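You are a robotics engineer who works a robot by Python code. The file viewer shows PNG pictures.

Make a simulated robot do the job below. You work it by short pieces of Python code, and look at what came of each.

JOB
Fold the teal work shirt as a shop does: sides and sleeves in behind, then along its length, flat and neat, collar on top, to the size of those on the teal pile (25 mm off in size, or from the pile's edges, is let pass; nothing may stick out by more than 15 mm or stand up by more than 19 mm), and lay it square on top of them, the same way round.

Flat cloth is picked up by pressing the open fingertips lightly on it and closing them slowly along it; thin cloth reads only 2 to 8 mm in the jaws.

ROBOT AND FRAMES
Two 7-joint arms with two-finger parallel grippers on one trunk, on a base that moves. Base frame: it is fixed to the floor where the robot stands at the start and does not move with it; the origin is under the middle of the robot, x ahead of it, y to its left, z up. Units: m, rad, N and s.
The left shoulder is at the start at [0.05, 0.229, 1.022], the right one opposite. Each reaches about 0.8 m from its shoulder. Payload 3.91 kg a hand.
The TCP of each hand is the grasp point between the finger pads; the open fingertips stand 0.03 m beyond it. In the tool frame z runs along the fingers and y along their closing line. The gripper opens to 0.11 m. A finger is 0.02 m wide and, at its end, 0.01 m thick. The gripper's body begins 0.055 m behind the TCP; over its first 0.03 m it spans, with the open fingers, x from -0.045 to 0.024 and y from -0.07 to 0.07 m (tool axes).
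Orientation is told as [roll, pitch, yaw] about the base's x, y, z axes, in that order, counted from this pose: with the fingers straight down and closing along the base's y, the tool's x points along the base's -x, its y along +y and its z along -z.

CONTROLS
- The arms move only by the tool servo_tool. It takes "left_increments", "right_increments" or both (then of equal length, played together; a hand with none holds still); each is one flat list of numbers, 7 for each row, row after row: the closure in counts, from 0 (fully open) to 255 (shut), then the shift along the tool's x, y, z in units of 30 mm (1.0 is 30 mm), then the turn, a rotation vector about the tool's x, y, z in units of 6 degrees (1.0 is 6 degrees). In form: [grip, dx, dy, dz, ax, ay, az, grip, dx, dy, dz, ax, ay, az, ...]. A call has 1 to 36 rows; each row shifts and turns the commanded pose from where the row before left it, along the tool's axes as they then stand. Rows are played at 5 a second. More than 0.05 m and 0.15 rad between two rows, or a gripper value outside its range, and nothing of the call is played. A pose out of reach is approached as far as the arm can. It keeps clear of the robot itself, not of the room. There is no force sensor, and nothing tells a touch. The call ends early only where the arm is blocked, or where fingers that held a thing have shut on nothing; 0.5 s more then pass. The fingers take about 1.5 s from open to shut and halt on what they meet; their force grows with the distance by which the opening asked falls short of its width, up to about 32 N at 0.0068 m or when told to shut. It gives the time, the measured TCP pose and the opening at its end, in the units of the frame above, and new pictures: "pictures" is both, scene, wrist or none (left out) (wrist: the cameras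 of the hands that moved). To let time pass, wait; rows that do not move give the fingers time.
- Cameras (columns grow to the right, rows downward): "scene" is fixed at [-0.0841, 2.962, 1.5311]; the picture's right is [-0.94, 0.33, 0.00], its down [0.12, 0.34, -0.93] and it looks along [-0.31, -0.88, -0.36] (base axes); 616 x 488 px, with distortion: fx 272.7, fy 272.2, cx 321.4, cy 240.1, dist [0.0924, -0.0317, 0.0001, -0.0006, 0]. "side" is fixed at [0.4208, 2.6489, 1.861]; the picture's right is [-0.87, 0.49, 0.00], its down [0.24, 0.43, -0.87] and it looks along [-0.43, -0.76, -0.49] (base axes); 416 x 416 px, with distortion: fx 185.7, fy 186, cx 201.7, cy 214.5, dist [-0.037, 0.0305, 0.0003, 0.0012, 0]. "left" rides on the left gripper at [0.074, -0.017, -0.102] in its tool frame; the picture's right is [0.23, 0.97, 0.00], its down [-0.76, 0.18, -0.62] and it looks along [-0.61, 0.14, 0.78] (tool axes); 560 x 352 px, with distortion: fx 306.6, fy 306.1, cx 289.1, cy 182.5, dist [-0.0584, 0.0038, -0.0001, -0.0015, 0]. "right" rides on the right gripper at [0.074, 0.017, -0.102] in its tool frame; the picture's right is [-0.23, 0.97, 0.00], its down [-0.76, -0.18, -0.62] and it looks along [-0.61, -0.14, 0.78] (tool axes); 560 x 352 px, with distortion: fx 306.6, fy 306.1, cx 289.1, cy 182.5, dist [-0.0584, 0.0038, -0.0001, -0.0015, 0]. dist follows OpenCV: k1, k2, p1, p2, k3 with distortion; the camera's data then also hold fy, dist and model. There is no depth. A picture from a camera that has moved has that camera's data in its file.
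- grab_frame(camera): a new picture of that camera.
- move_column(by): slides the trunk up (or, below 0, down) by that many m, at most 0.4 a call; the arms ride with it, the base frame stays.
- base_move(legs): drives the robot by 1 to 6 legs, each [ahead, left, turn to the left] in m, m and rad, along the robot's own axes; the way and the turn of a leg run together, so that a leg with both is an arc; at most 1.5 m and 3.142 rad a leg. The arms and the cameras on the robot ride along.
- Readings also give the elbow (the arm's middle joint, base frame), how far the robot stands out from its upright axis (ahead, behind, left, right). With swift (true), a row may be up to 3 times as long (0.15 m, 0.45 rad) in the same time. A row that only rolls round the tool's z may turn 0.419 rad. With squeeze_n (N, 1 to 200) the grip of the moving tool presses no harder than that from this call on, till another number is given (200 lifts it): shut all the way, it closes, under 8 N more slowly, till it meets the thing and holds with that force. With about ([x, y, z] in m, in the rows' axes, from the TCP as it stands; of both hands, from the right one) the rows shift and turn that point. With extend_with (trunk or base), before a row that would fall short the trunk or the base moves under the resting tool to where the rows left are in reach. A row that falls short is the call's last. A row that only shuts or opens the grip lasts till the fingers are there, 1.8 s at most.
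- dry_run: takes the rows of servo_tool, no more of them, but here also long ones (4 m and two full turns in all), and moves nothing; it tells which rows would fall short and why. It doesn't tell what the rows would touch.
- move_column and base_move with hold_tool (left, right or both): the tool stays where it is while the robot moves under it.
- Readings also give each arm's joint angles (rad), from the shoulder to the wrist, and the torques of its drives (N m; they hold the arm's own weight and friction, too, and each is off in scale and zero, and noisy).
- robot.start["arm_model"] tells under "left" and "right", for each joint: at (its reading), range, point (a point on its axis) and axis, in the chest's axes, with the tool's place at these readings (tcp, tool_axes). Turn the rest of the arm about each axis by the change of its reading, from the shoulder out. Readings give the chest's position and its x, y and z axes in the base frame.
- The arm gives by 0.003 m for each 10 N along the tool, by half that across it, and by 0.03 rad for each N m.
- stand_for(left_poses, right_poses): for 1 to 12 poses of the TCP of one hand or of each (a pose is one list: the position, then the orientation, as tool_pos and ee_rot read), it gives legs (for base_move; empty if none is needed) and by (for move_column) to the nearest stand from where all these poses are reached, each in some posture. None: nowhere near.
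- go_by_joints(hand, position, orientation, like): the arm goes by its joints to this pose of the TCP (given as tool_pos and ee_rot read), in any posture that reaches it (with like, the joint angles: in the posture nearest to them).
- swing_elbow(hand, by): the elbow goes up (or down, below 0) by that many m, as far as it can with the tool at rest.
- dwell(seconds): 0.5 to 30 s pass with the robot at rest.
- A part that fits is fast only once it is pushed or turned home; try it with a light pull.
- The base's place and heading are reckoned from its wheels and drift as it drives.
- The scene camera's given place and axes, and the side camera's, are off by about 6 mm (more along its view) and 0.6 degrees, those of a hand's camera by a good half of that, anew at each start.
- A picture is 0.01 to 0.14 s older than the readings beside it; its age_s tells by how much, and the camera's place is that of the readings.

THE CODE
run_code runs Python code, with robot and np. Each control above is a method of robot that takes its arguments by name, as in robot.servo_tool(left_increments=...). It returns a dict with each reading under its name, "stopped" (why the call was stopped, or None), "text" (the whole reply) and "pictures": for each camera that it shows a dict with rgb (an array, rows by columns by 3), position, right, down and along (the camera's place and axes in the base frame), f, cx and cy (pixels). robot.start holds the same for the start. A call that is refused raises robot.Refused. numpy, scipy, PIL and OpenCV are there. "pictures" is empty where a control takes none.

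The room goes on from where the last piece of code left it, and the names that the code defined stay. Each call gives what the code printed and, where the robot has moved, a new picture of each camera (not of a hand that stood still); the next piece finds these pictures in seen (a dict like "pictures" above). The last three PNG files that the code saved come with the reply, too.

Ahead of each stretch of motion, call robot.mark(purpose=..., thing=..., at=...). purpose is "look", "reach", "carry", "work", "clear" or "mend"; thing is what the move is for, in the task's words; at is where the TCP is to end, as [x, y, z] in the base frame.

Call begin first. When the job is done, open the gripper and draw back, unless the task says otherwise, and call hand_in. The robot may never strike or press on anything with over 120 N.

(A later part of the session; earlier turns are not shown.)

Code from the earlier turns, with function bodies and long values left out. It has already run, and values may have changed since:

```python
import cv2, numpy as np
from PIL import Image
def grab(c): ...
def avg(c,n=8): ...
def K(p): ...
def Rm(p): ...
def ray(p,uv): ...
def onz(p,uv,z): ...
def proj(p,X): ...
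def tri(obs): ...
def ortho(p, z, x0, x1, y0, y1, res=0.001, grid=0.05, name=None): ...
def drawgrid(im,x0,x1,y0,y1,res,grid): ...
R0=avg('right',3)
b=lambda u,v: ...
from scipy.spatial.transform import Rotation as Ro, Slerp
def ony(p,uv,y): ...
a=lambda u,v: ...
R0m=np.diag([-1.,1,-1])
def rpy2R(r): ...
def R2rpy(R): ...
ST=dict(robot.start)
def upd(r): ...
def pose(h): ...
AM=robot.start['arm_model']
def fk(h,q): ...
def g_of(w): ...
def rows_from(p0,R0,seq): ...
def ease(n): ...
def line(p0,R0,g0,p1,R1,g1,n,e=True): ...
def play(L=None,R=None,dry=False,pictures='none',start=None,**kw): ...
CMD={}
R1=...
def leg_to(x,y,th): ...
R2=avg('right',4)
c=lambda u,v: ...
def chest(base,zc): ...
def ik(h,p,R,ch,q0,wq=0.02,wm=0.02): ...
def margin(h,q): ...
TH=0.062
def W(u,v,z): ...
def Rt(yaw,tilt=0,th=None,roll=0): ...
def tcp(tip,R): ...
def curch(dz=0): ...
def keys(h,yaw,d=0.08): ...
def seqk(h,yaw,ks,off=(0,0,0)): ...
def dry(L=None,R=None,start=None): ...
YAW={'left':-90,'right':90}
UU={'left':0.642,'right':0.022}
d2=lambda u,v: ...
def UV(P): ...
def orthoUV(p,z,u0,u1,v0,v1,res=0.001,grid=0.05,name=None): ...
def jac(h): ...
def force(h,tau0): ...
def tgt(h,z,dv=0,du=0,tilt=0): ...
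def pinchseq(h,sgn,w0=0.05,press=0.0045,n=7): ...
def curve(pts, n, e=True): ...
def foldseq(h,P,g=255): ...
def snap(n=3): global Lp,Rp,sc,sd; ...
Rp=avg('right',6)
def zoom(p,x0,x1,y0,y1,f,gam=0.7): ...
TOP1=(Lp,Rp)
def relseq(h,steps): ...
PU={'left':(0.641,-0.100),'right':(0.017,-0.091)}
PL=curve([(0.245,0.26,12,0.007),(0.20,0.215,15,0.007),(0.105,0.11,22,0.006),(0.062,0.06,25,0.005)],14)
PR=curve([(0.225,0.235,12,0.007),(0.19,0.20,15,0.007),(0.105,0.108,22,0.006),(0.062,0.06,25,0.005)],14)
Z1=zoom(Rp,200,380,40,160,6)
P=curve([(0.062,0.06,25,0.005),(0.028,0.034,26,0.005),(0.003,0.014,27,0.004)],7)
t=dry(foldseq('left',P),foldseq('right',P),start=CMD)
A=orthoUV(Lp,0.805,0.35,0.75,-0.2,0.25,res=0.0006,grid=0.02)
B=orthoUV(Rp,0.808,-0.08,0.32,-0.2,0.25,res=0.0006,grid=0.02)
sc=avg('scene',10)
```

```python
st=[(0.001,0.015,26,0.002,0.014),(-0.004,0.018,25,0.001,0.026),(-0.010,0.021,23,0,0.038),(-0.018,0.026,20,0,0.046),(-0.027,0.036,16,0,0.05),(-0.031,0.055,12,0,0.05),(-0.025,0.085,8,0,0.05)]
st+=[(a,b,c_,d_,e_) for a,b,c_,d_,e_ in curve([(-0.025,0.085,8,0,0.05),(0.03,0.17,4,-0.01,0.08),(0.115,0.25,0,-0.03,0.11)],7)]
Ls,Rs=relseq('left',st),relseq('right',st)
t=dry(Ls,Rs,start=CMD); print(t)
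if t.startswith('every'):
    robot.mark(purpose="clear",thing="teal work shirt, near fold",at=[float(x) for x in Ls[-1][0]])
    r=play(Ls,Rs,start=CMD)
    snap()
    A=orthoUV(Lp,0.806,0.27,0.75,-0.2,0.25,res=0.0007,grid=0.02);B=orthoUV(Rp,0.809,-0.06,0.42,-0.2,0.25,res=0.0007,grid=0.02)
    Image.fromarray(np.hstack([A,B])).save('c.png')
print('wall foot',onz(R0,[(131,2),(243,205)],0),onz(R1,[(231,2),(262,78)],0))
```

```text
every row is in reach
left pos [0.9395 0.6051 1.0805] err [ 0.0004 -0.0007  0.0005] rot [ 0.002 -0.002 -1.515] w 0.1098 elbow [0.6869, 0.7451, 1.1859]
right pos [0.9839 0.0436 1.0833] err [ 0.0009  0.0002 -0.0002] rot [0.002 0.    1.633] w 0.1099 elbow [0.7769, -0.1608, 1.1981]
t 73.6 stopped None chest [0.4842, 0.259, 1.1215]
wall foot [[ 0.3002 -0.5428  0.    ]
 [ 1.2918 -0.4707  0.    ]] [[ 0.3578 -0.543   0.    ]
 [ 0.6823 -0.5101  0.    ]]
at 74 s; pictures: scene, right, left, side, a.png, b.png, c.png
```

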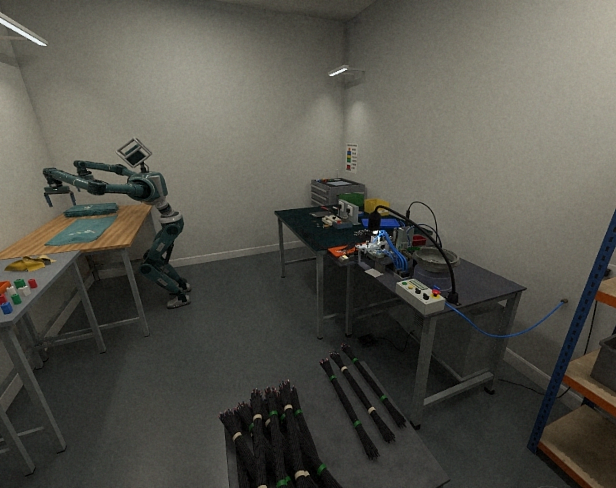

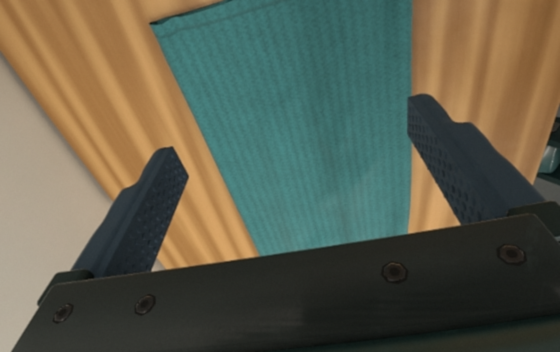

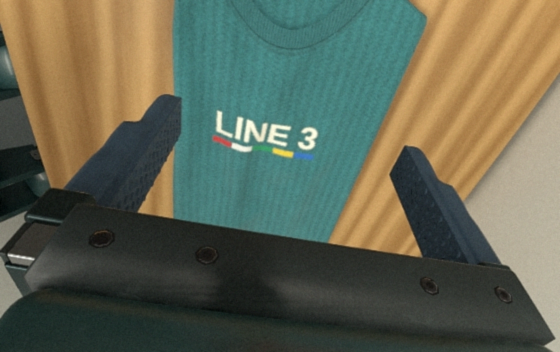

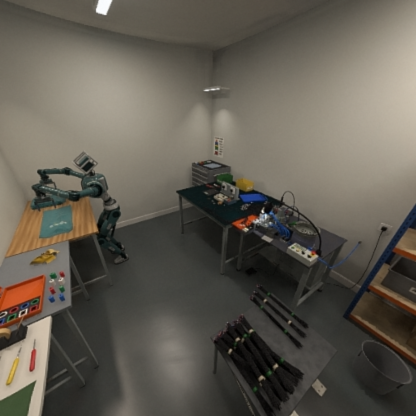

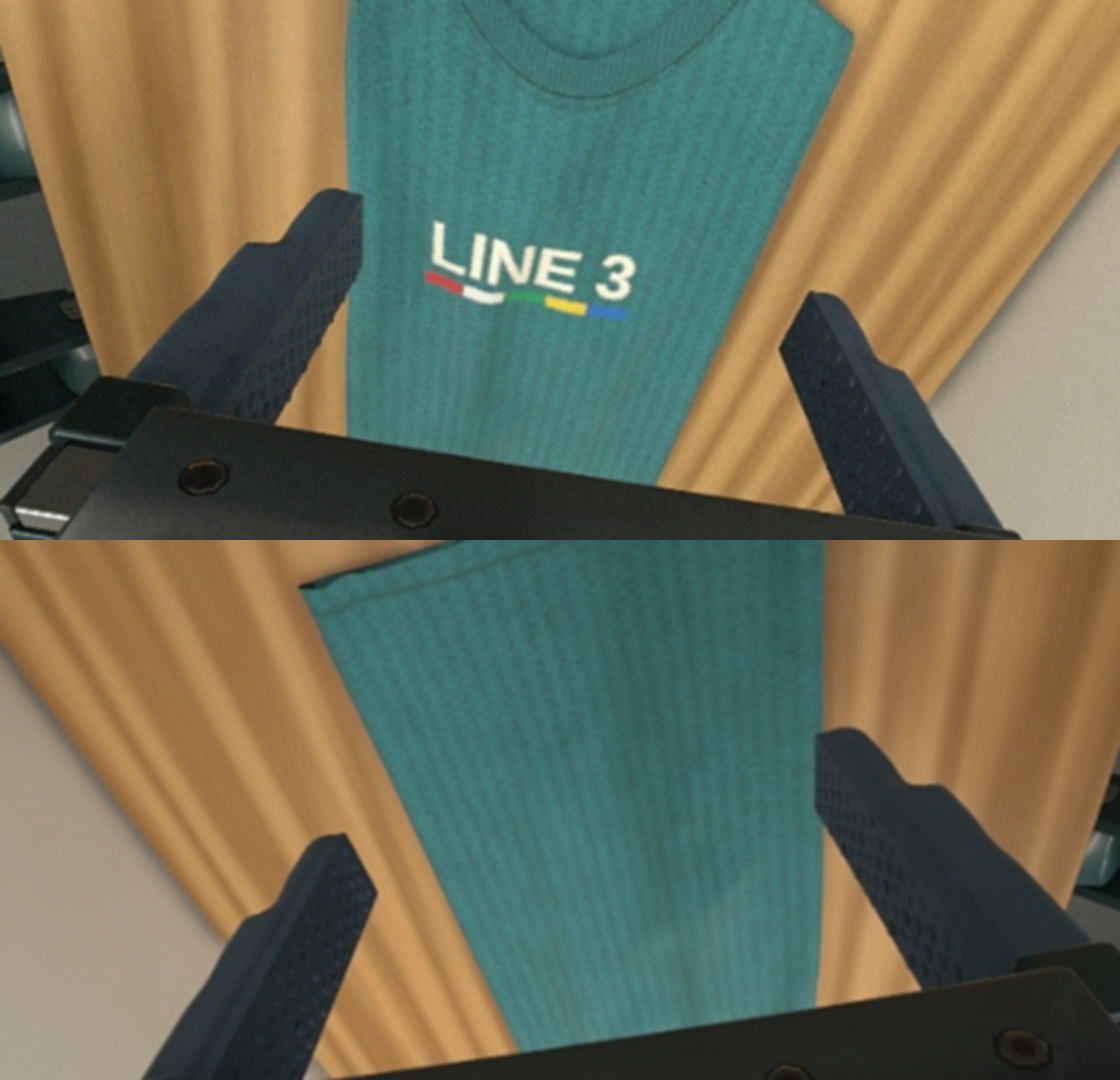

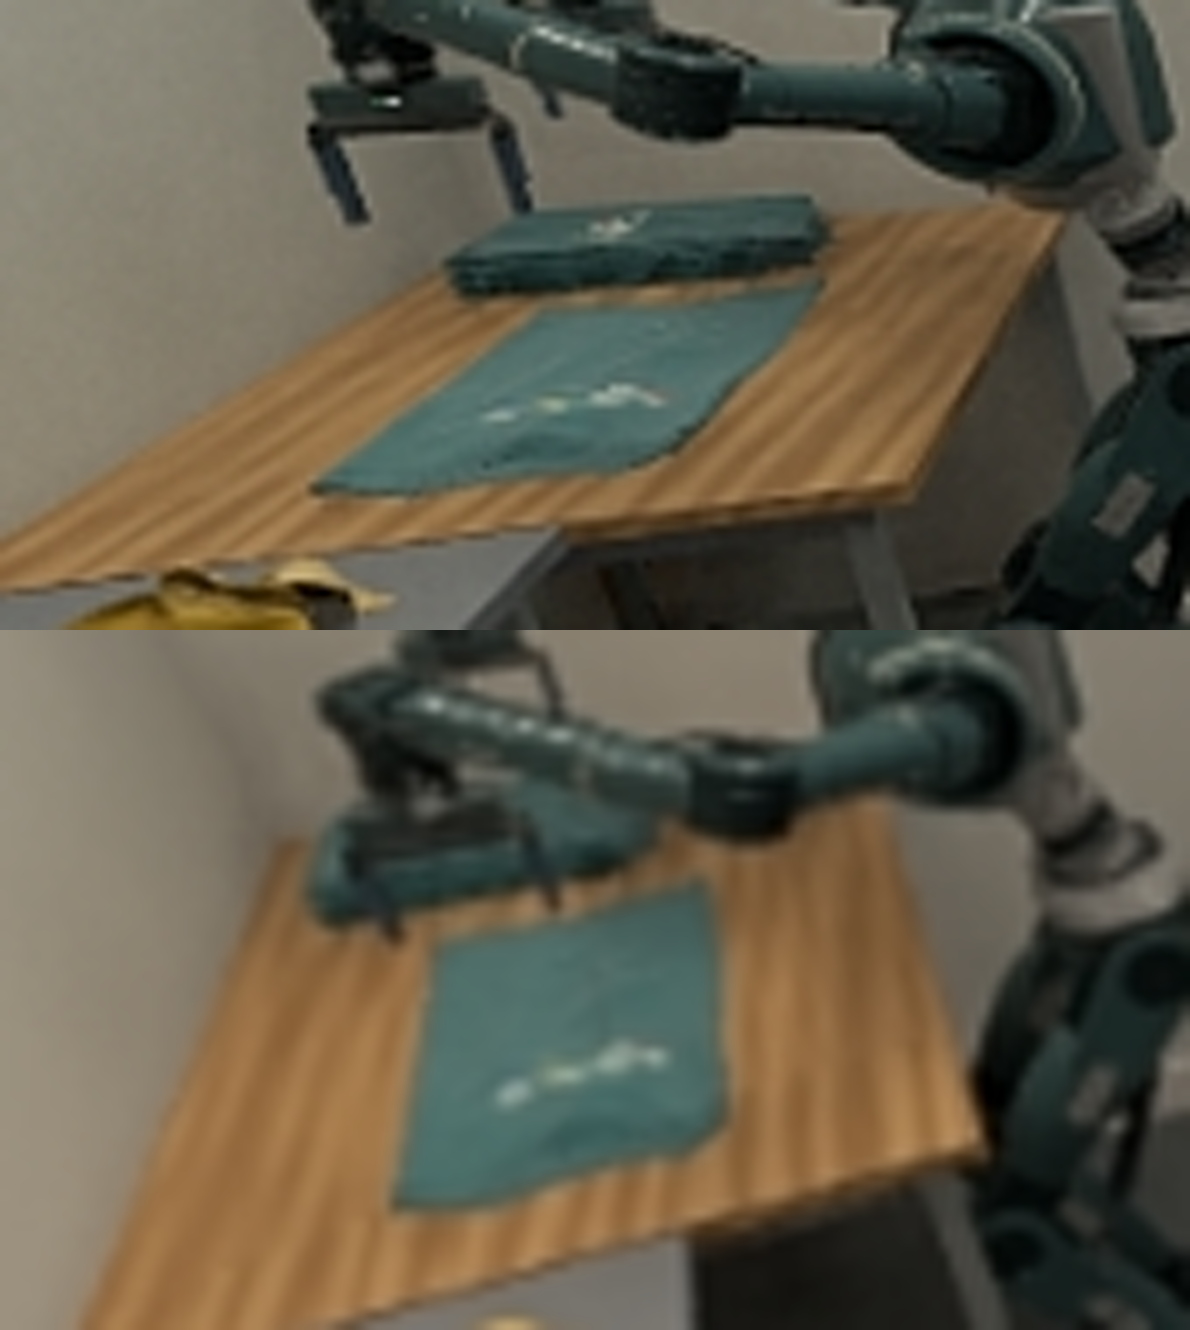

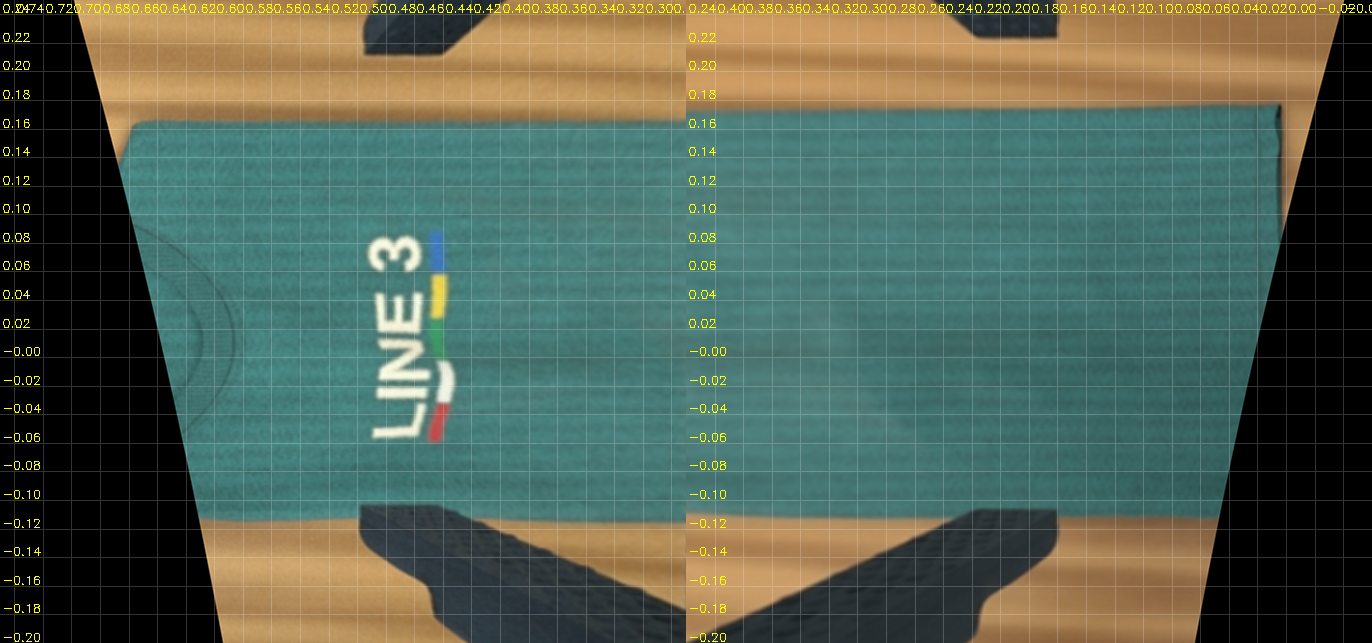

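```python
F2=(Lp,Rp,sc,sd)
print('table right end',UV(onz(R2,[c(2,40),c(300,470),c(414,613)],0.798)))
print('table near right corner',UV(onz(R1,[(231,184)],0.798)))
print('wall foot',UV(onz(R0,[(131,2),(243,205)],0)),UV(onz(R1,[(231,2)],0)))
print('table front',UV(onz(TOP1[1],[(441,10),(430,220)],0.80)),UV(onz(TOP1[0],[(141,5),(150,200)],0.797)))
print('pelvis front',[UV(onz(TOP1[1],[(507,185)],z))[0] for z in(0.78,0.82)],[UV(onz(TOP1[0],[(78,185)],z))[0] for z in(0.78,0.82)])
print('base',UV([ST['chest position']]))
pp={'tipL(top)':(513,208),'tipR(top)':(341,263),'shoulderR':(281,332),'shoulderL':(618,247),'farL':(716,549),'farR':(460,590),'barblue':(620,478),'barred':(466,508)}
for z in(0.845,0.855):
    print(z,{k:np.round(UV(onz(R2,[c(*v)],z))[0][:2],3).tolist() for k,v in pp.items()})
print('bottom tip',UV(onz(R2,[c(530,189),c(354,232)],0.805)))
def rodr(ax,a):
    x,y,z=ax; Kx=np.array([[0,-z,y],[z,0,-x],[-y,x,0]]); return np.eye(3)+np.sin(a)*Kx+(1-np.cos(a))*Kx@Kx
MM={h:(np.array(AM[h]['axis'])/np.linalg.norm(AM[h]['axis'],axis=1)[:,None],np.array(AM[h]['point']),np.array(AM[h]['at']),np.array(AM[h]['tcp']),np.array(AM[h]['tool_axes']).T,np.array(AM[h]['range'])) for h in('left','right')}
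def fkj(h,q):
    ax,pt,at,tc,ta,_=MM[h]; R=np.eye(3); t=np.zeros(3); P=[];A=[]
    for i in range(7):
        P.append(R@pt[i]+t);A.append(R@ax[i]); Ri=rodr(ax[i],q[i]-at[i]); t=t+R@(pt[i]-Ri@pt[i]); R=R@Ri
    p=R@tc+t;P=np.array(P);A=np.array(A)
    return p,R@ta,P,np.vstack([np.cross(A,p-P).T,A.T])
def track(h,q,p,R,ch,it=12):
    pc=ch[1].T@(np.array(p)-ch[0]); Rc=ch[1].T@R; lo,hi=MM[h][5].T; q=np.array(q,float)
    for _ in range(it):
        a,B,P,J=fkj(h,q); e=np.r_[pc-a,Ro.from_matrix(Rc@B.T).as_rotvec()]
        if np.linalg.norm(e)<2e-4: break
        dq=J.T@np.linalg.solve(J@J.T+1e-5*np.eye(6),e); dq*=min(1,0.2/np.abs(dq).max()); q=np.clip(q+dq,lo,hi)
    a,B,P,J=fkj(h,q)
    return q,np.linalg.norm(pc-a)+0.2*np.linalg.norm(Ro.from_matrix(Rc@B.T).as_rotvec()),P@ch[1].T+ch[0]
# test least-motion model on the recorded near fold
for h,q in(('left',[1.47,0.663,-1.422,0.916,1.452,-1.588,-1.321]),('right',[1.463,0.564,-1.415,1.005,1.442,-1.604,-1.14])):
    ch=curch(); u=UU[h]; ks=[(0.141,0.08,0),(0.141,0,0),(0.118,0,0),(0.066,0.09,-2),(-0.104,0.255,-8),(0.056,0.105,-10),(0.156,0.01,-4),(0.189,0.04,4),(0.041,0.22,0),(-0.097,0.04,0),(-0.078,0,0),(0.145,0.25,12),(-0.097,0.014,27),(-0.125,0.085,8),(0.015,0.25,0)]
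    for a_,b_ in zip(ks[:-1],ks[1:]):
        for t in np.linspace(0,1,9)[1:]:
            v,hh,tl=np.array(a_)*(1-t)+np.array(b_)*t; R=Rt(YAW[h],tl); q,e,P=track(h,q,tcp(W(u,v,0.802+hh),R),R,ch)
        print(h,b_,np.round(P[3],3))
    print(np.round(q,2),ST[h+'_joint angles'])
```

```text
table right end [[-0.4997 -0.2622  0.798 ]
 [-0.5053  0.1383  0.798 ]
 [-0.4974  0.3611  0.798 ]]
table near right corner [[-0.4983 -0.3402  0.798 ]]
wall foot [[-0.4957 -0.6939  0.    ]
 [-0.4853  0.3003  0.    ]] [[-0.4995 -0.6363  0.    ]]
table front [[ 0.0446 -0.3222  0.8   ]
 [ 0.4245 -0.3256  0.8   ]] [[ 0.6219 -0.3244  0.797 ]
 [ 0.2925 -0.3267  0.797 ]]
pelvis front [array([ 0.4094, -0.4988,  0.78  ]), array([ 0.3638, -0.4597,  0.82  ])] [array([ 0.2591, -0.4875,  0.78  ]), array([ 0.3041, -0.4498,  0.82  ])]
base [[ 0.2931 -0.4605  1.1215]]
0.845 {'tipL(top)': [-0.179, -0.07], 'tipR(top)': [-0.32, -0.062], 'shoulderR': [-0.398, -0.022], 'shoulderL': [-0.116, -0.024], 'farL': [-0.121, 0.293], 'farR': [-0.391, 0.291], 'barblue': [-0.183, 0.185], 'barred': [-0.335, 0.187]}
0.855 {'tipL(top)': [-0.175, -0.072], 'tipR(top)': [-0.314, -0.065], 'shoulderR': [-0.39, -0.025], 'shoulderL': [-0.114, -0.028], 'farL': [-0.118, 0.283], 'farR': [-0.384, 0.281], 'barblue': [-0.179, 0.177], 'barred': [-0.328, 0.179]}
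bottom tip [[-0.175  -0.0683  0.805 ]
 [-0.3213 -0.0705  0.805 ]]
left (0.141, 0, 0) [0.766 0.672 1.064]
left (0.118, 0, 0) [0.747 0.695 1.063]
left (0.066, 0.09, -2) [0.711 0.735 1.099]
left (-0.104, 0.255, -8) [0.617 0.783 1.159]
left (0.056, 0.105, -10) [0.727 0.723 1.123]
left (0.156, 0.01, -4) [0.797 0.626 1.078]
left (0.189, 0.04, 4) [0.797 0.629 1.092]
left (0.041, 0.22, 0) [0.693 0.745 1.165]
left (-0.097, 0.04, 0) [0.579 0.795 1.112]
left (-0.078, 0, 0) [0.602 0.79  1.103]
left (0.145, 0.25, 12) [0.74  0.703 1.181]
left (-0.097, 0.014, 27) [0.506 0.801 1.116]
left (-0.125, 0.085, 8) [0.523 0.801 1.12 ]
left (0.015, 0.25, 0) [0.681 0.753 1.166]
[ 1.8   1.01 -1.42  1.54  1.69 -1.92 -1.01] [1.911, 0.965, -1.576, 1.573, 1.77, -1.841, -0.942]
right (0.141, 0, 0) [ 0.826 -0.09   1.06 ]
right (0.118, 0, 0) [ 0.814 -0.114  1.059]
right (0.066, 0.09, -2) [ 0.792 -0.156  1.094]
right (-0.104, 0.255, -8) [ 0.729 -0.216  1.159]
right (0.056, 0.105, -10) [ 0.804 -0.142  1.109]
right (0.156, 0.01, -4) [ 0.843 -0.048  1.072]
right (0.189, 0.04, 4) [ 0.845 -0.051  1.086]
right (0.041, 0.22, 0) [ 0.782 -0.167  1.156]
right (-0.097, 0.04, 0) [ 0.697 -0.237  1.094]
right (-0.078, 0, 0) [ 0.711 -0.228  1.08 ]
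right (0.145, 0.25, 12) [ 0.813 -0.12   1.172]
right (-0.097, 0.014, 27) [ 0.644 -0.26   1.088]
right (-0.125, 0.085, 8) [ 0.66  -0.256  1.11 ]
right (0.015, 0.25, 0) [ 0.773 -0.177  1.165]
[ 1.75  0.86 -1.35  1.6   1.71 -1.93 -0.8 ] [1.911, 0.799, -1.578, 1.559, 1.81, -1.808, -0.785]
at 74 s; pictures: none, as the robot has not moved
```

```python
Y3={'left':-180,'right':0}
def pairpose(h,uc,vc,z,phi,tilt,hd,leanL,leanR):
    sg=1 if h=='left' else -1; ph=np.radians(phi)
    tip=W(uc+sg*hd*np.sin(ph),vc+sg*hd*np.cos(ph),z)
    lean=leanL if h=='left' else leanR
    R=(Ro.from_euler('z',TH+ph)*Ro.from_euler('x',-np.radians(tilt))*Ro.from_euler('y',-np.radians(lean))*Ro.from_euler('z',np.radians(Y3[h]))).as_matrix()@R0m
    return tcp(tip,R),R
def chUV(u,v,hd,z):
    return W(u,v,z),Ro.from_euler('z',TH+np.radians(hd)).as_matrix()
def segd(a,b,c_,d):
    s=np.linspace(0,1,15)[:,None]; A=a+(b-a)*s; B=c_+(d-c_)*s
    return np.linalg.norm(A[:,None]-B[None],axis=2).min()
def report(tag,Q,PP,E,poses):
    el=UV(PP['right'][3])[0]
    segs={h:[(PP[h][1],PP[h][3]),(PP[h][3],PP[h][5]),(PP[h][5],poses[h][0])] for h in Q}
    dm=min(segd(*a,*b) for a in segs['left'] for b in segs['right'])
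    print(tag,'err %.3f %.3f'%(E['left'],E['right']),'L',np.round(Q['left'],2),'R',np.round(Q['right'],2),'m %.2f %.2f'%(margin('left',Q['left']).min(),margin('right',Q['right']).min()),'Relb',np.round(el,2),'d %.2f'%dm)
def swing(h,q,p,R,ch,dz):
    q,e,P=track(h,q,p,R,ch); z1=P[3][2]+dz
    for _ in range(200):
        a,B,Pc,J=fkj(h,q); n=np.linalg.svd(J)[2][-1]
        q2,e2,P2=track(h,q+0.02*n,p,R,ch)
        if (P2[3][2]-P[3][2])*dz<0: q2,e2,P2=track(h,q-0.02*n,p,R,ch)
        if (P2[3][2]-P[3][2])*dz<=0: break
        q,P=q2,P2
        if (P[3][2]-z1)*dz>0: break
    return q
def sim(keys,Q0,verbose=True):
    Q={h:np.array(Q0[h]) for h in Q0}; prev=None; worst=1; 
    for tag,k,b,*sw in keys:
        k=np.array(k,float);b=np.array(b,float)
        if prev is None: prev=(k,b)
        Em={'left':0,'right':0}
        for t in np.linspace(0,1,8)[1:]:
            kk=prev[0]*(1-t)+k*t; ch=chUV(*(prev[1]*(1-t)+b*t)); PP={};poses={}
            for h in Q:
                poses[h]=pairpose(h,*kk); Q[h],e,PP[h]=track(h,Q[h],*poses[h],ch); Em[h]=max(Em[h],e)
            worst=min(worst,UV(PP['right'][3])[0][0])
        if sw:
            for h,dz in sw[0].items():
                Q[h]=swing(h,Q[h],*poses[h],ch,dz); Q[h],e,PP[h]=track(h,Q[h],*poses[h],ch)
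        prev=(k,b)
        if verbose: report(tag,Q,PP,Em,poses)
    return Q,worst
B0=(0.293,-0.4605,0,1.122)
Qh={}
for h in('left','right'):
    q=np.array(ST[h+'_joint angles'])
    for p,R,g in line(*pose(h),0,*pairpose(h,0.335,0.026,0.87,0,0,0.119,12,0),0,20): q,e,P=track(h,q,p,R,curch())
    Qh[h]=q; print(h,np.round(q,2),e)
B1=(0.293,-0.4605,0,1.26)
pre=[('hover',(0.335,0.026,0.87,0,0,0.119,12,0),B0),('grasp',(0.335,0.026,0.805,0,0,0.119,12,0),B0),('lift',(0.335,0.026,1.04,0,0,0.12,12,0),B0),('col',(0.335,0.026,1.18,0,0,0.12,12,0),B1)]
Qp,_=sim(pre,Qh)
```

```text
left [ 1.56  0.18 -1.69  1.08  1.45 -1.33 -2.21] 2.4362947418969696e-07
right [ 1.69  0.13 -1.79  1.76  1.65 -1.35  1.61] 7.50861945251216e-08
hover err 0.000 0.000 L [ 1.56  0.18 -1.69  1.08  1.45 -1.33 -2.21] R [ 1.69  0.13 -1.79  1.76  1.65 -1.34  1.61] m 0.58 0.54 Relb [ 0.04 -0.1   1.16] d 0.14
grasp err 0.000 0.000 L [ 1.46  0.15 -1.73  1.02  1.4  -1.23 -2.22] R [ 1.59  0.11 -1.89  1.72  1.54 -1.25  1.62] m 0.55 0.51 Relb [ 0.05 -0.1   1.12] d 0.14
lift err 0.000 0.000 L [ 1.82  0.13 -1.57  0.96  1.6  -1.6  -2.31] R [ 1.96  0.15 -1.54  1.67  1.96 -1.62  1.53] m 0.40 0.39 Relb [ 0.04 -0.12  1.24] d 0.14
col err 0.000 0.000 L [ 1.83  0.13 -1.56  0.95  1.6  -1.61 -2.32] R [ 1.96  0.15 -1.54  1.67  1.96 -1.62  1.53] m 0.40 0.39 Relb [ 0.04 -0.12  1.38] d 0.14
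at 74 s; pictures: none, as the robot has not moved
```

```python
def scen(A,B,t0=60,t1=42,t2=26,zt=1.26,swR=-0.25,swL=0,vm=0.06,verbose=True):
    hi=(-0.252,-0.145,1.225); mid=(-0.252,vm,1.03)
    Bz=(0.293,-0.4605,0,zt)
    rel=(hi[0]-A[0],hi[1]-A[1])
    sw={}
    if swR: sw['right']=swR
    if swL: sw['left']=swL
    keys=[('col',(0.335,0.026,1.18,0,0,0.12,12,0),Bz),
      ('turn45',(0.28,0.08,1.21,45,t0*0.5,0.12,6,0),Bz),
      ('turn',(0.293+rel[0],-0.4605+rel[1],1.225,90,t0,0.12,0,0),Bz),
      ('swing',(0.293+rel[0],-0.4605+rel[1],1.225,90,t0,0.12,0,0),Bz,sw),
      ('swung',(0.293+rel[0],-0.4605+rel[1],1.225,90,t0,0.12,0,0),Bz),
      ('A',(*hi,90,t0,0.12,0,0),(*A,0,zt)),
      ('mid',(*mid,90,t1,0.12,0,0),(*A,0,zt)),
      ('B',(*mid,90,t1,0.12,0,0),(*B,zt)),
      ('low',(-0.252,0.22,0.89,90,t2+3,0.12,0,0),(*B,zt)),
      ('end',(-0.252,0.268,0.868,90,t2,0.12,0,0),(*B,zt)),
      ('rel',(-0.252,0.305,0.895,90,t2+9,0.12,0,0),(*B,zt))]
    Q,w=sim(keys,Qp,verbose); print('worst elbow u',round(w,3))
scen((-0.10,-0.70),(-0.10,-0.39,-3),zt=1.22)
print()
scen((-0.08,-0.68),(-0.09,-0.39,-5),zt=1.26,swR=0)
```

```text
col err 0.000 0.000 L [ 1.89  0.09 -1.54  0.86  1.63 -1.67 -2.37] R [ 2.02  0.14 -1.49  1.6   2.02 -1.69  1.5 ] m 0.34 0.31 Relb [ 0.04 -0.13  1.36] d 0.13
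turn45 err 0.000 0.000 L [ 1.86  0.41 -1.45  1.22  1.6  -1.37 -1.48] R [ 2.09  0.33 -1.59  1.72  1.63 -1.93  0.52] m 0.64 0.08 Relb [-0.02 -0.15  1.37] d 0.22
turn err 0.000 0.000 L [ 1.97  0.19 -1.62  1.74  0.92 -1.52  0.02] R [ 2.03  1.15 -1.7   2.1   0.99 -1.15 -0.47] m 0.49 0.41 Relb [-0.21 -0.28  1.28] d 0.24
swing err 0.000 0.000 L [ 1.97  0.19 -1.62  1.74  0.92 -1.52  0.02] R [ 0.89  0.11  0.09  2.1   0.13 -1.95 -1.59] m 0.49 0.06 Relb [ 0.03 -0.16  1.04] d 0.24
swung err 0.000 0.000 L [ 1.97  0.19 -1.62  1.74  0.92 -1.52  0.02] R [ 0.89  0.11  0.09  2.1   0.13 -1.95 -1.59] m 0.49 0.06 Relb [ 0.03 -0.16  1.04] d 0.24
A err 0.000 0.000 L [ 1.97  0.19 -1.62  1.74  0.92 -1.52  0.02] R [ 0.89  0.11  0.09  2.1   0.13 -1.95 -1.59] m 0.49 0.06 Relb [-0.36 -0.4   1.04] d 0.24
mid err 0.017 0.000 L [ 1.53 -0.29 -1.66  0.29  1.15 -0.93 -0.81] R [ 1.07  0.08  0.02  0.91  0.07 -1.26 -1.63] m 0.11 0.48 Relb [-0.35 -0.37  1.09] d 0.24
B err 0.000 0.000 L [ 1.7   0.21 -1.77  2.04  0.91 -1.6   0.36] R [ 0.32  0.07  0.08  2.36  0.14 -1.95 -1.6 ] m 0.40 0.05 Relb [-0.36 -0.24  0.93] d 0.24
low err 0.000 0.000 L [ 1.44  0.1  -1.84  1.18  1.04 -1.1  -0.21] R [ 0.58  0.05 -0.    1.43  0.07 -1.51 -1.62] m 0.50 0.45 Relb [-0.36 -0.17  0.97] d 0.24
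end err 0.000 0.000 L [ 1.36 -0.05 -1.79  0.74  1.18 -1.01 -0.53] R [ 0.77  0.04 -0.02  1.05  0.06 -1.37 -1.63] m 0.35 0.44 Relb [-0.35 -0.12  1.01] d 0.24
rel err 0.000 0.000 L [ 1.39 -0.07 -1.83  0.7   1.08 -0.92 -0.47] R [ 0.8   0.03 -0.01  1.02  0.07 -1.22 -1.63] m 0.33 0.43 Relb [-0.35 -0.12  1.02] d 0.24
worst elbow u -0.363

col err 0.000 0.000 L [ 1.83  0.13 -1.56  0.95  1.6  -1.61 -2.32] R [ 1.96  0.15 -1.54  1.67  1.96 -1.62  1.53] m 0.40 0.39 Relb [ 0.04 -0.12  1.38] d 0.14
turn45 err 0.000 0.000 L [ 1.79  0.44 -1.47  1.3   1.56 -1.3  -1.45] R [ 2.05  0.34 -1.66  1.79  1.6  -1.86  0.58] m 0.71 0.15 Relb [-0.02 -0.15  1.4 ] d 0.22
turn err 0.000 0.000 L [ 1.89  0.13 -1.63  1.79  0.83 -1.59  0.11] R [ 2.05  1.27 -1.83  2.21  0.89 -1.07 -0.43] m 0.42 0.30 Relb [-0.23 -0.31  1.31] d 0.24
swing err 0.000 0.000 L [ 1.89  0.13 -1.63  1.79  0.83 -1.59  0.11] R [ 2.05  1.27 -1.83  2.21  0.89 -1.07 -0.43] m 0.42 0.30 Relb [-0.23 -0.31  1.31] d 0.24
swung err 0.000 0.000 L [ 1.89  0.13 -1.63  1.79  0.83 -1.59  0.11] R [ 2.05  1.27 -1.83  2.21  0.89 -1.07 -0.43] m 0.42 0.30 Relb [-0.23 -0.31  1.31] d 0.24
A err 0.000 0.000 L [ 1.89  0.13 -1.63  1.79  0.83 -1.59  0.11] R [ 2.05  1.27 -1.83  2.21  0.89 -1.07 -0.43] m 0.42 0.30 Relb [-0.6  -0.53  1.31] d 0.24
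mid err 0.052 0.000 L [ 1.44 -0.4  -1.63  0.03  1.13 -0.84 -0.89] R [ 1.62  0.6  -1.93  1.03  1.35 -0.66 -0.91] m 0.00 0.63 Relb [-0.47 -0.36  1.27] d 0.24
B err 1.482 0.000 L [ 2.97  0.25  0.3   0.03  2.79 -2.01 -3.  ] R [ 1.78  1.17 -2.06  2.3   0.68 -1.02 -0.2 ] m 0.00 0.21 Relb [-0.61 -0.25  1.28] d 0.24
low err 1.536 0.000 L [ 2.97 -0.4  -1.06  0.03  1.41 -1.63 -3.  ] R [ 1.52  0.59 -2.1   1.31  1.21 -0.65 -0.63] m 0.00 0.46 Relb [-0.5  -0.11  1.24] d 0.24
end err 1.456 0.000 L [ 2.97 -0.4  -1.    0.03  1.46 -1.91 -3.  ] R [ 1.4   0.4  -2.01  0.89  1.52 -0.67 -1.02] m 0.00 0.55 Relb [-0.45 -0.08  1.2 ] d 0.24
rel err 1.473 0.000 L [ 2.97 -0.4  -0.78  0.03  1.66 -2.01 -3.  ] R [ 1.42  0.39 -2.02  0.85  1.42 -0.55 -0.94] m 0.00 0.54 Relb [-0.45 -0.08  1.21] d 0.24
worst elbow u -0.611
at 74 s; pictures: none, as the robot has not moved
```

```python
G1=g_of(0.06)
def pairseq(h,P,g):
    return [(*pairpose(h,*k),g) for k in P]
K0=(0.328,0.0265,0.855,0,0,0.1175,10,0)
seq={h:line(*CMD[h],0,*pairpose(h,*K0),G1,15) for h in('left','right')}
t=dry(seq['left'],seq['right'],start=CMD); print(t)
if t.startswith('every'):
    robot.mark(purpose="reach",thing="teal work shirt, middle of its length",at=[float(x) for x in pairpose('left',0.328,0.0265,0.805,0,0,0.1175,10,0)[0]])
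    r=play(seq['left'],seq['right'],start=CMD); print(ST['left_joint angles'],ST['right_joint angles'])
    snap()
    A=orthoUV(Lp,0.806,0.1,0.58,-0.2,0.25,res=0.0007,grid=0.02);B=orthoUV(Rp,0.809,0.1,0.58,-0.2,0.25,res=0.0007,grid=0.02)
    Image.fromarray(np.hstack([A,B])).save('c.png')
```

```text
every row is in reach
left pos [1.0796 0.3302 0.8841] err [-0.0006 -0.0008 -0.0004] rot [-0.001  0.171 -3.084] w 0.059 elbow [0.8282, 0.5299, 1.1068]
right pos [0.8524 0.3169 0.8843] err [ 0.0015  0.0002 -0.0007] rot [0.003 0.    0.063] w 0.0595 elbow [0.8569, 0.0241, 1.147]
t 77.4 stopped None chest [0.4842, 0.259, 1.1218]
[1.531, 0.133, -1.682, 1.004, 1.464, -1.342, -2.248] [1.669, 0.152, -1.82, 1.766, 1.621, -1.319, 1.593]
at 77 s; pictures: scene, right, left, side, a.png, b.png, c.png
```

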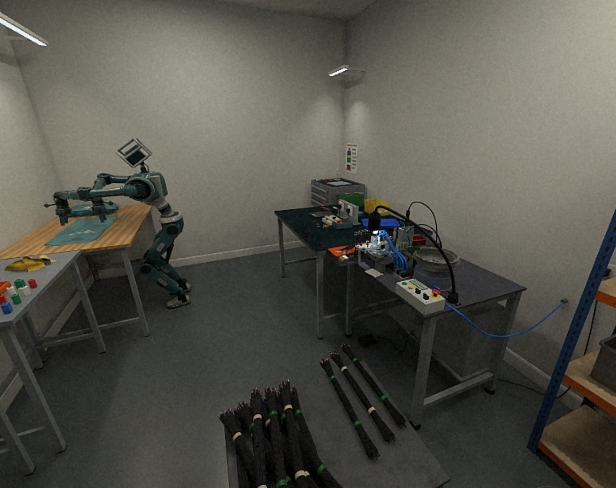

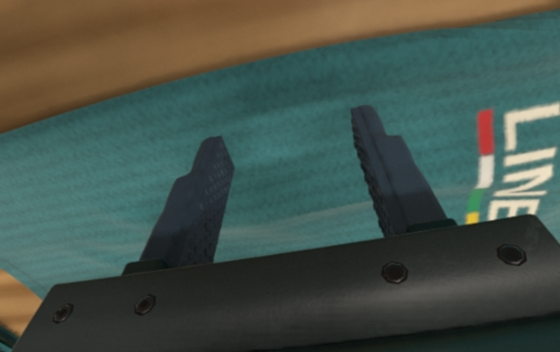

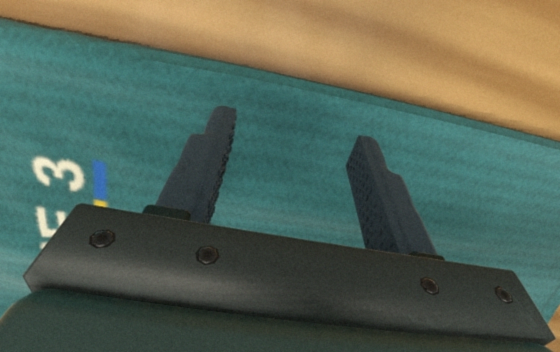

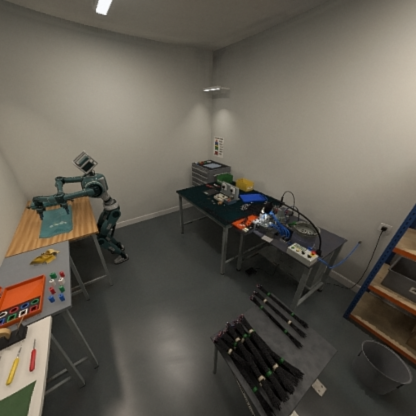

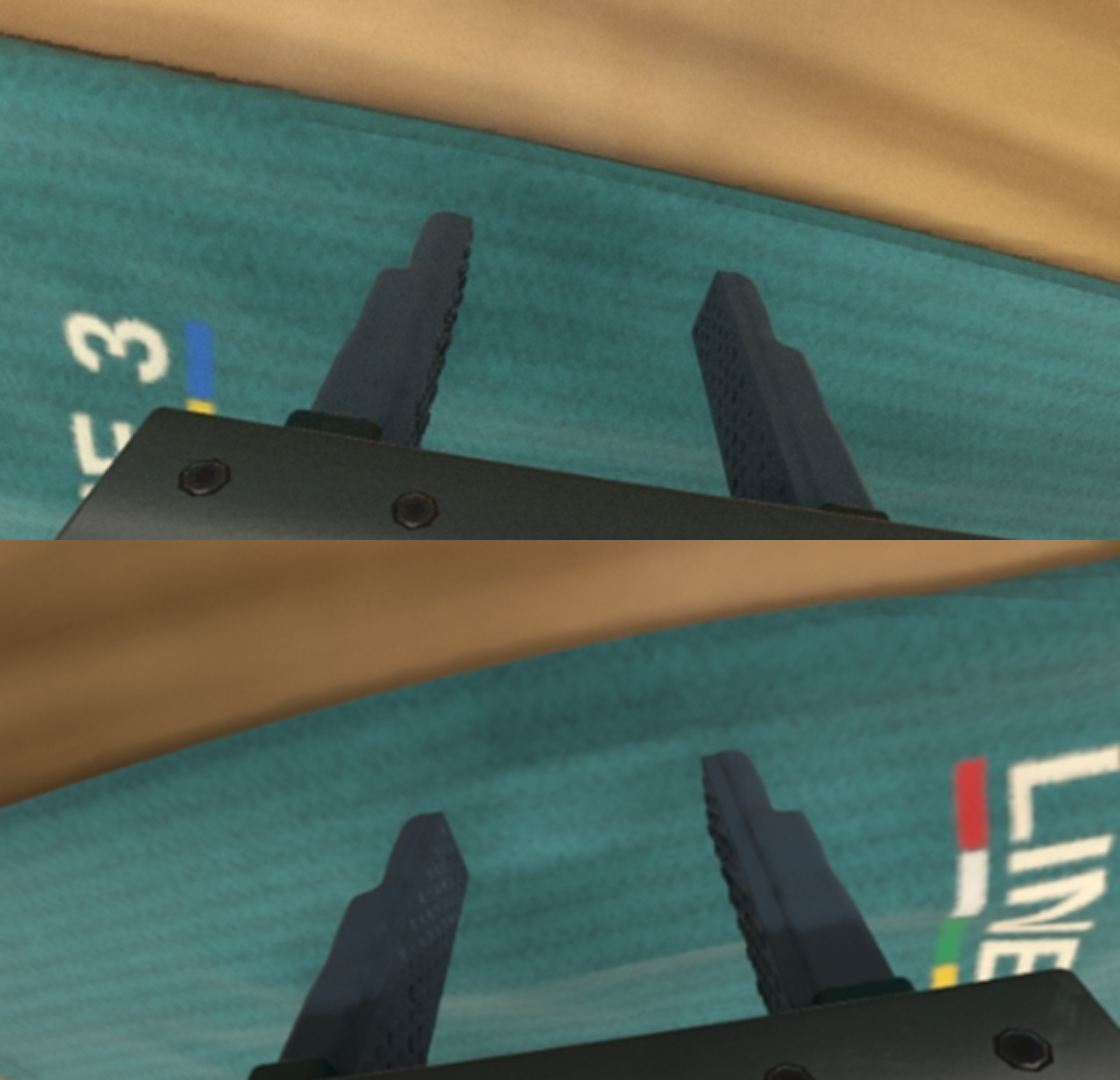

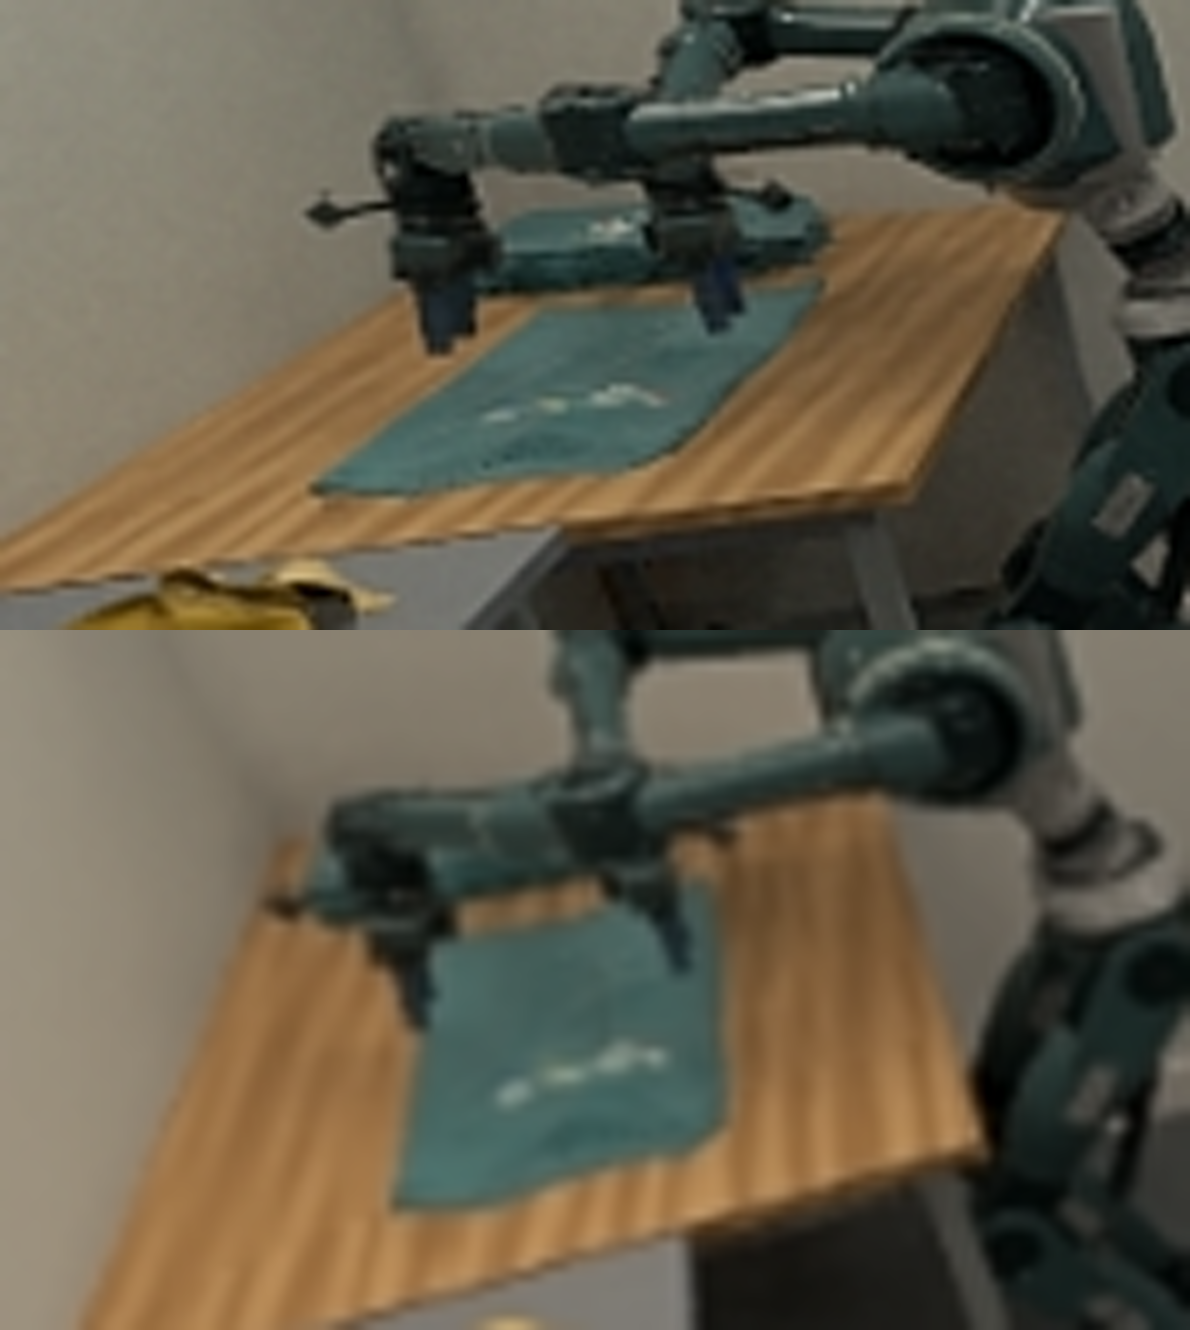

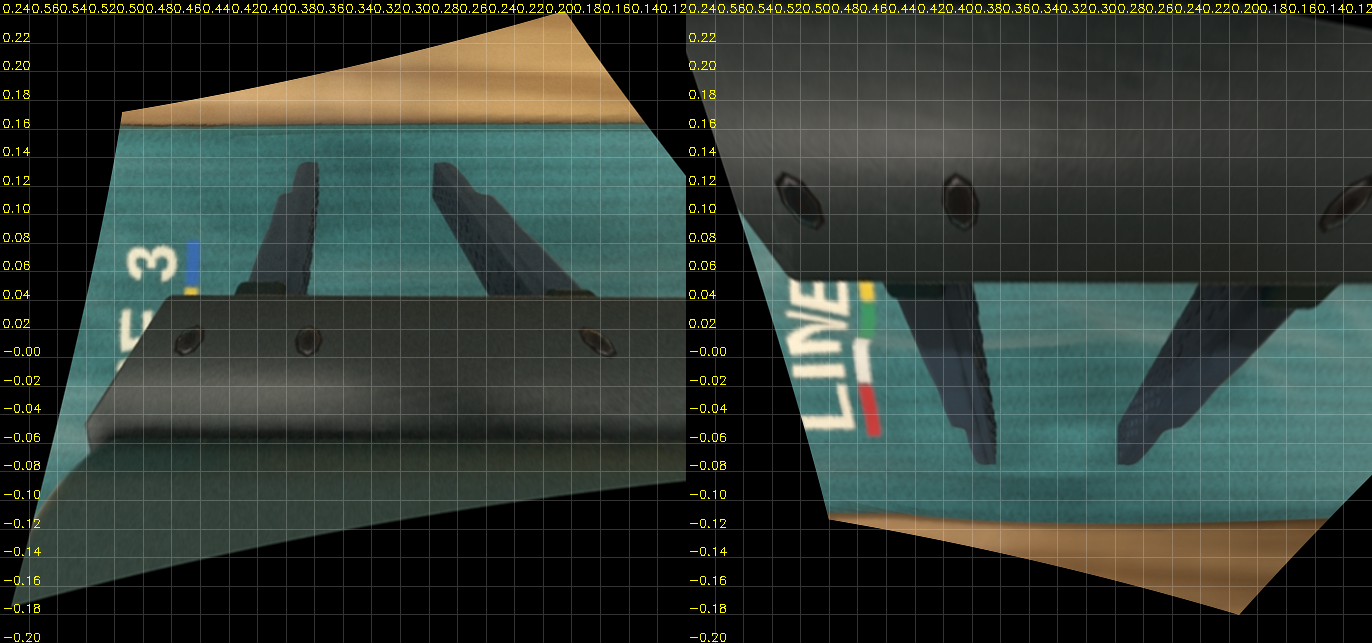

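```python
DZ={'left':0.0,'right':0.0015}
def pp3(h,k,dz=True):
    p,R=pairpose(h,*k); return p+[0,0,DZ[h]],R
K1=(0.328,0.025,0.8005,0,0,0.117,10,0)
tau0={h:np.array(ST[h+'_joint torques']) for h in PU}
seq={h:line(*CMD[h],G1,*pp3(h,K1),G1,6) for h in('left','right')}
r=play(seq['left'],seq['right'],start=CMD)
for h in PU: print(h,force(h,tau0[h]))
```

```text
left pos [1.0781 0.3302 0.8326] err [-0.0001 -0.0006  0.0026] rot [ 0.     0.174 -3.082] w 0.059 elbow [0.8259, 0.5242, 1.0821]
right pos [0.8512 0.3162 0.8348] err [ 0.0013 -0.0005  0.0028] rot [ 0.004 -0.004  0.063] w 0.0595 elbow [0.858, 0.03, 1.1181]
t 79.1 stopped None chest [0.483, 0.2589, 1.1224]
left [-0.0298  0.9596  5.7876]
right [ 0.5362 -2.7734  6.9019]
at 79 s; pictures: scene, right, left, side
```

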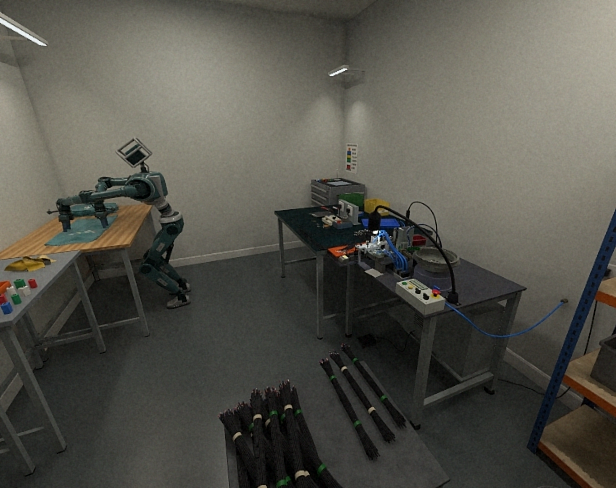

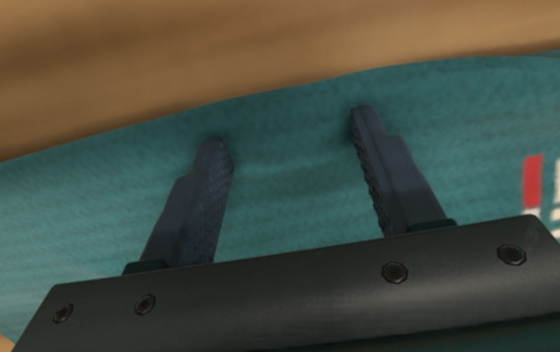

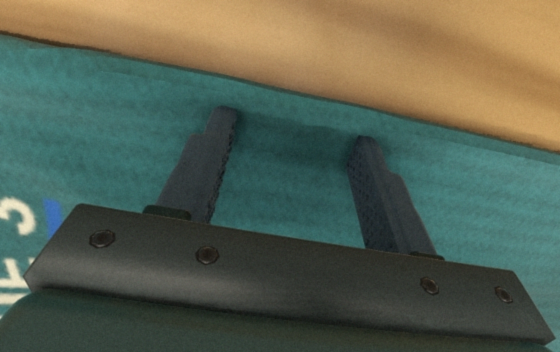

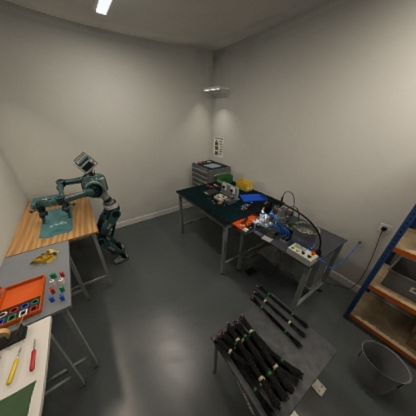

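```python
def closeseq(h):
    s=[]
    for i,w in enumerate(np.linspace(0.06,0.012,9)[1:]):
        k=list(K1); k[2]-=0.001*min(1,(i+1)/2); s.append((*pp3(h,k),g_of(w)))
    return s+[(s[-1][0],s[-1][1],255)]
robot.mark(purpose="work",thing="teal work shirt, fold along its length",at=[float(x) for x in pairpose('left',0.328,0.025,1.04,0,0,0.117,10,0)[0]])
r=play(closeseq('left'),closeseq('right'),start=CMD)
snap()
```

```text
left pos [1.0774 0.3287 0.8331] err [-0.0008 -0.0021  0.0041] rot [ 0.006  0.177 -3.086] w 0.0067 elbow [0.8259, 0.5249, 1.0809]
right pos [0.8511 0.3172 0.8348] err [0.0012 0.0005 0.0038] rot [ 0.005 -0.003  0.058] w 0.0074 elbow [0.8581, 0.03, 1.1171]
t 87.0 stopped None chest [0.483, 0.2588, 1.1221]
at 87 s; pictures: scene, right, left, side, a.png, b.png
```

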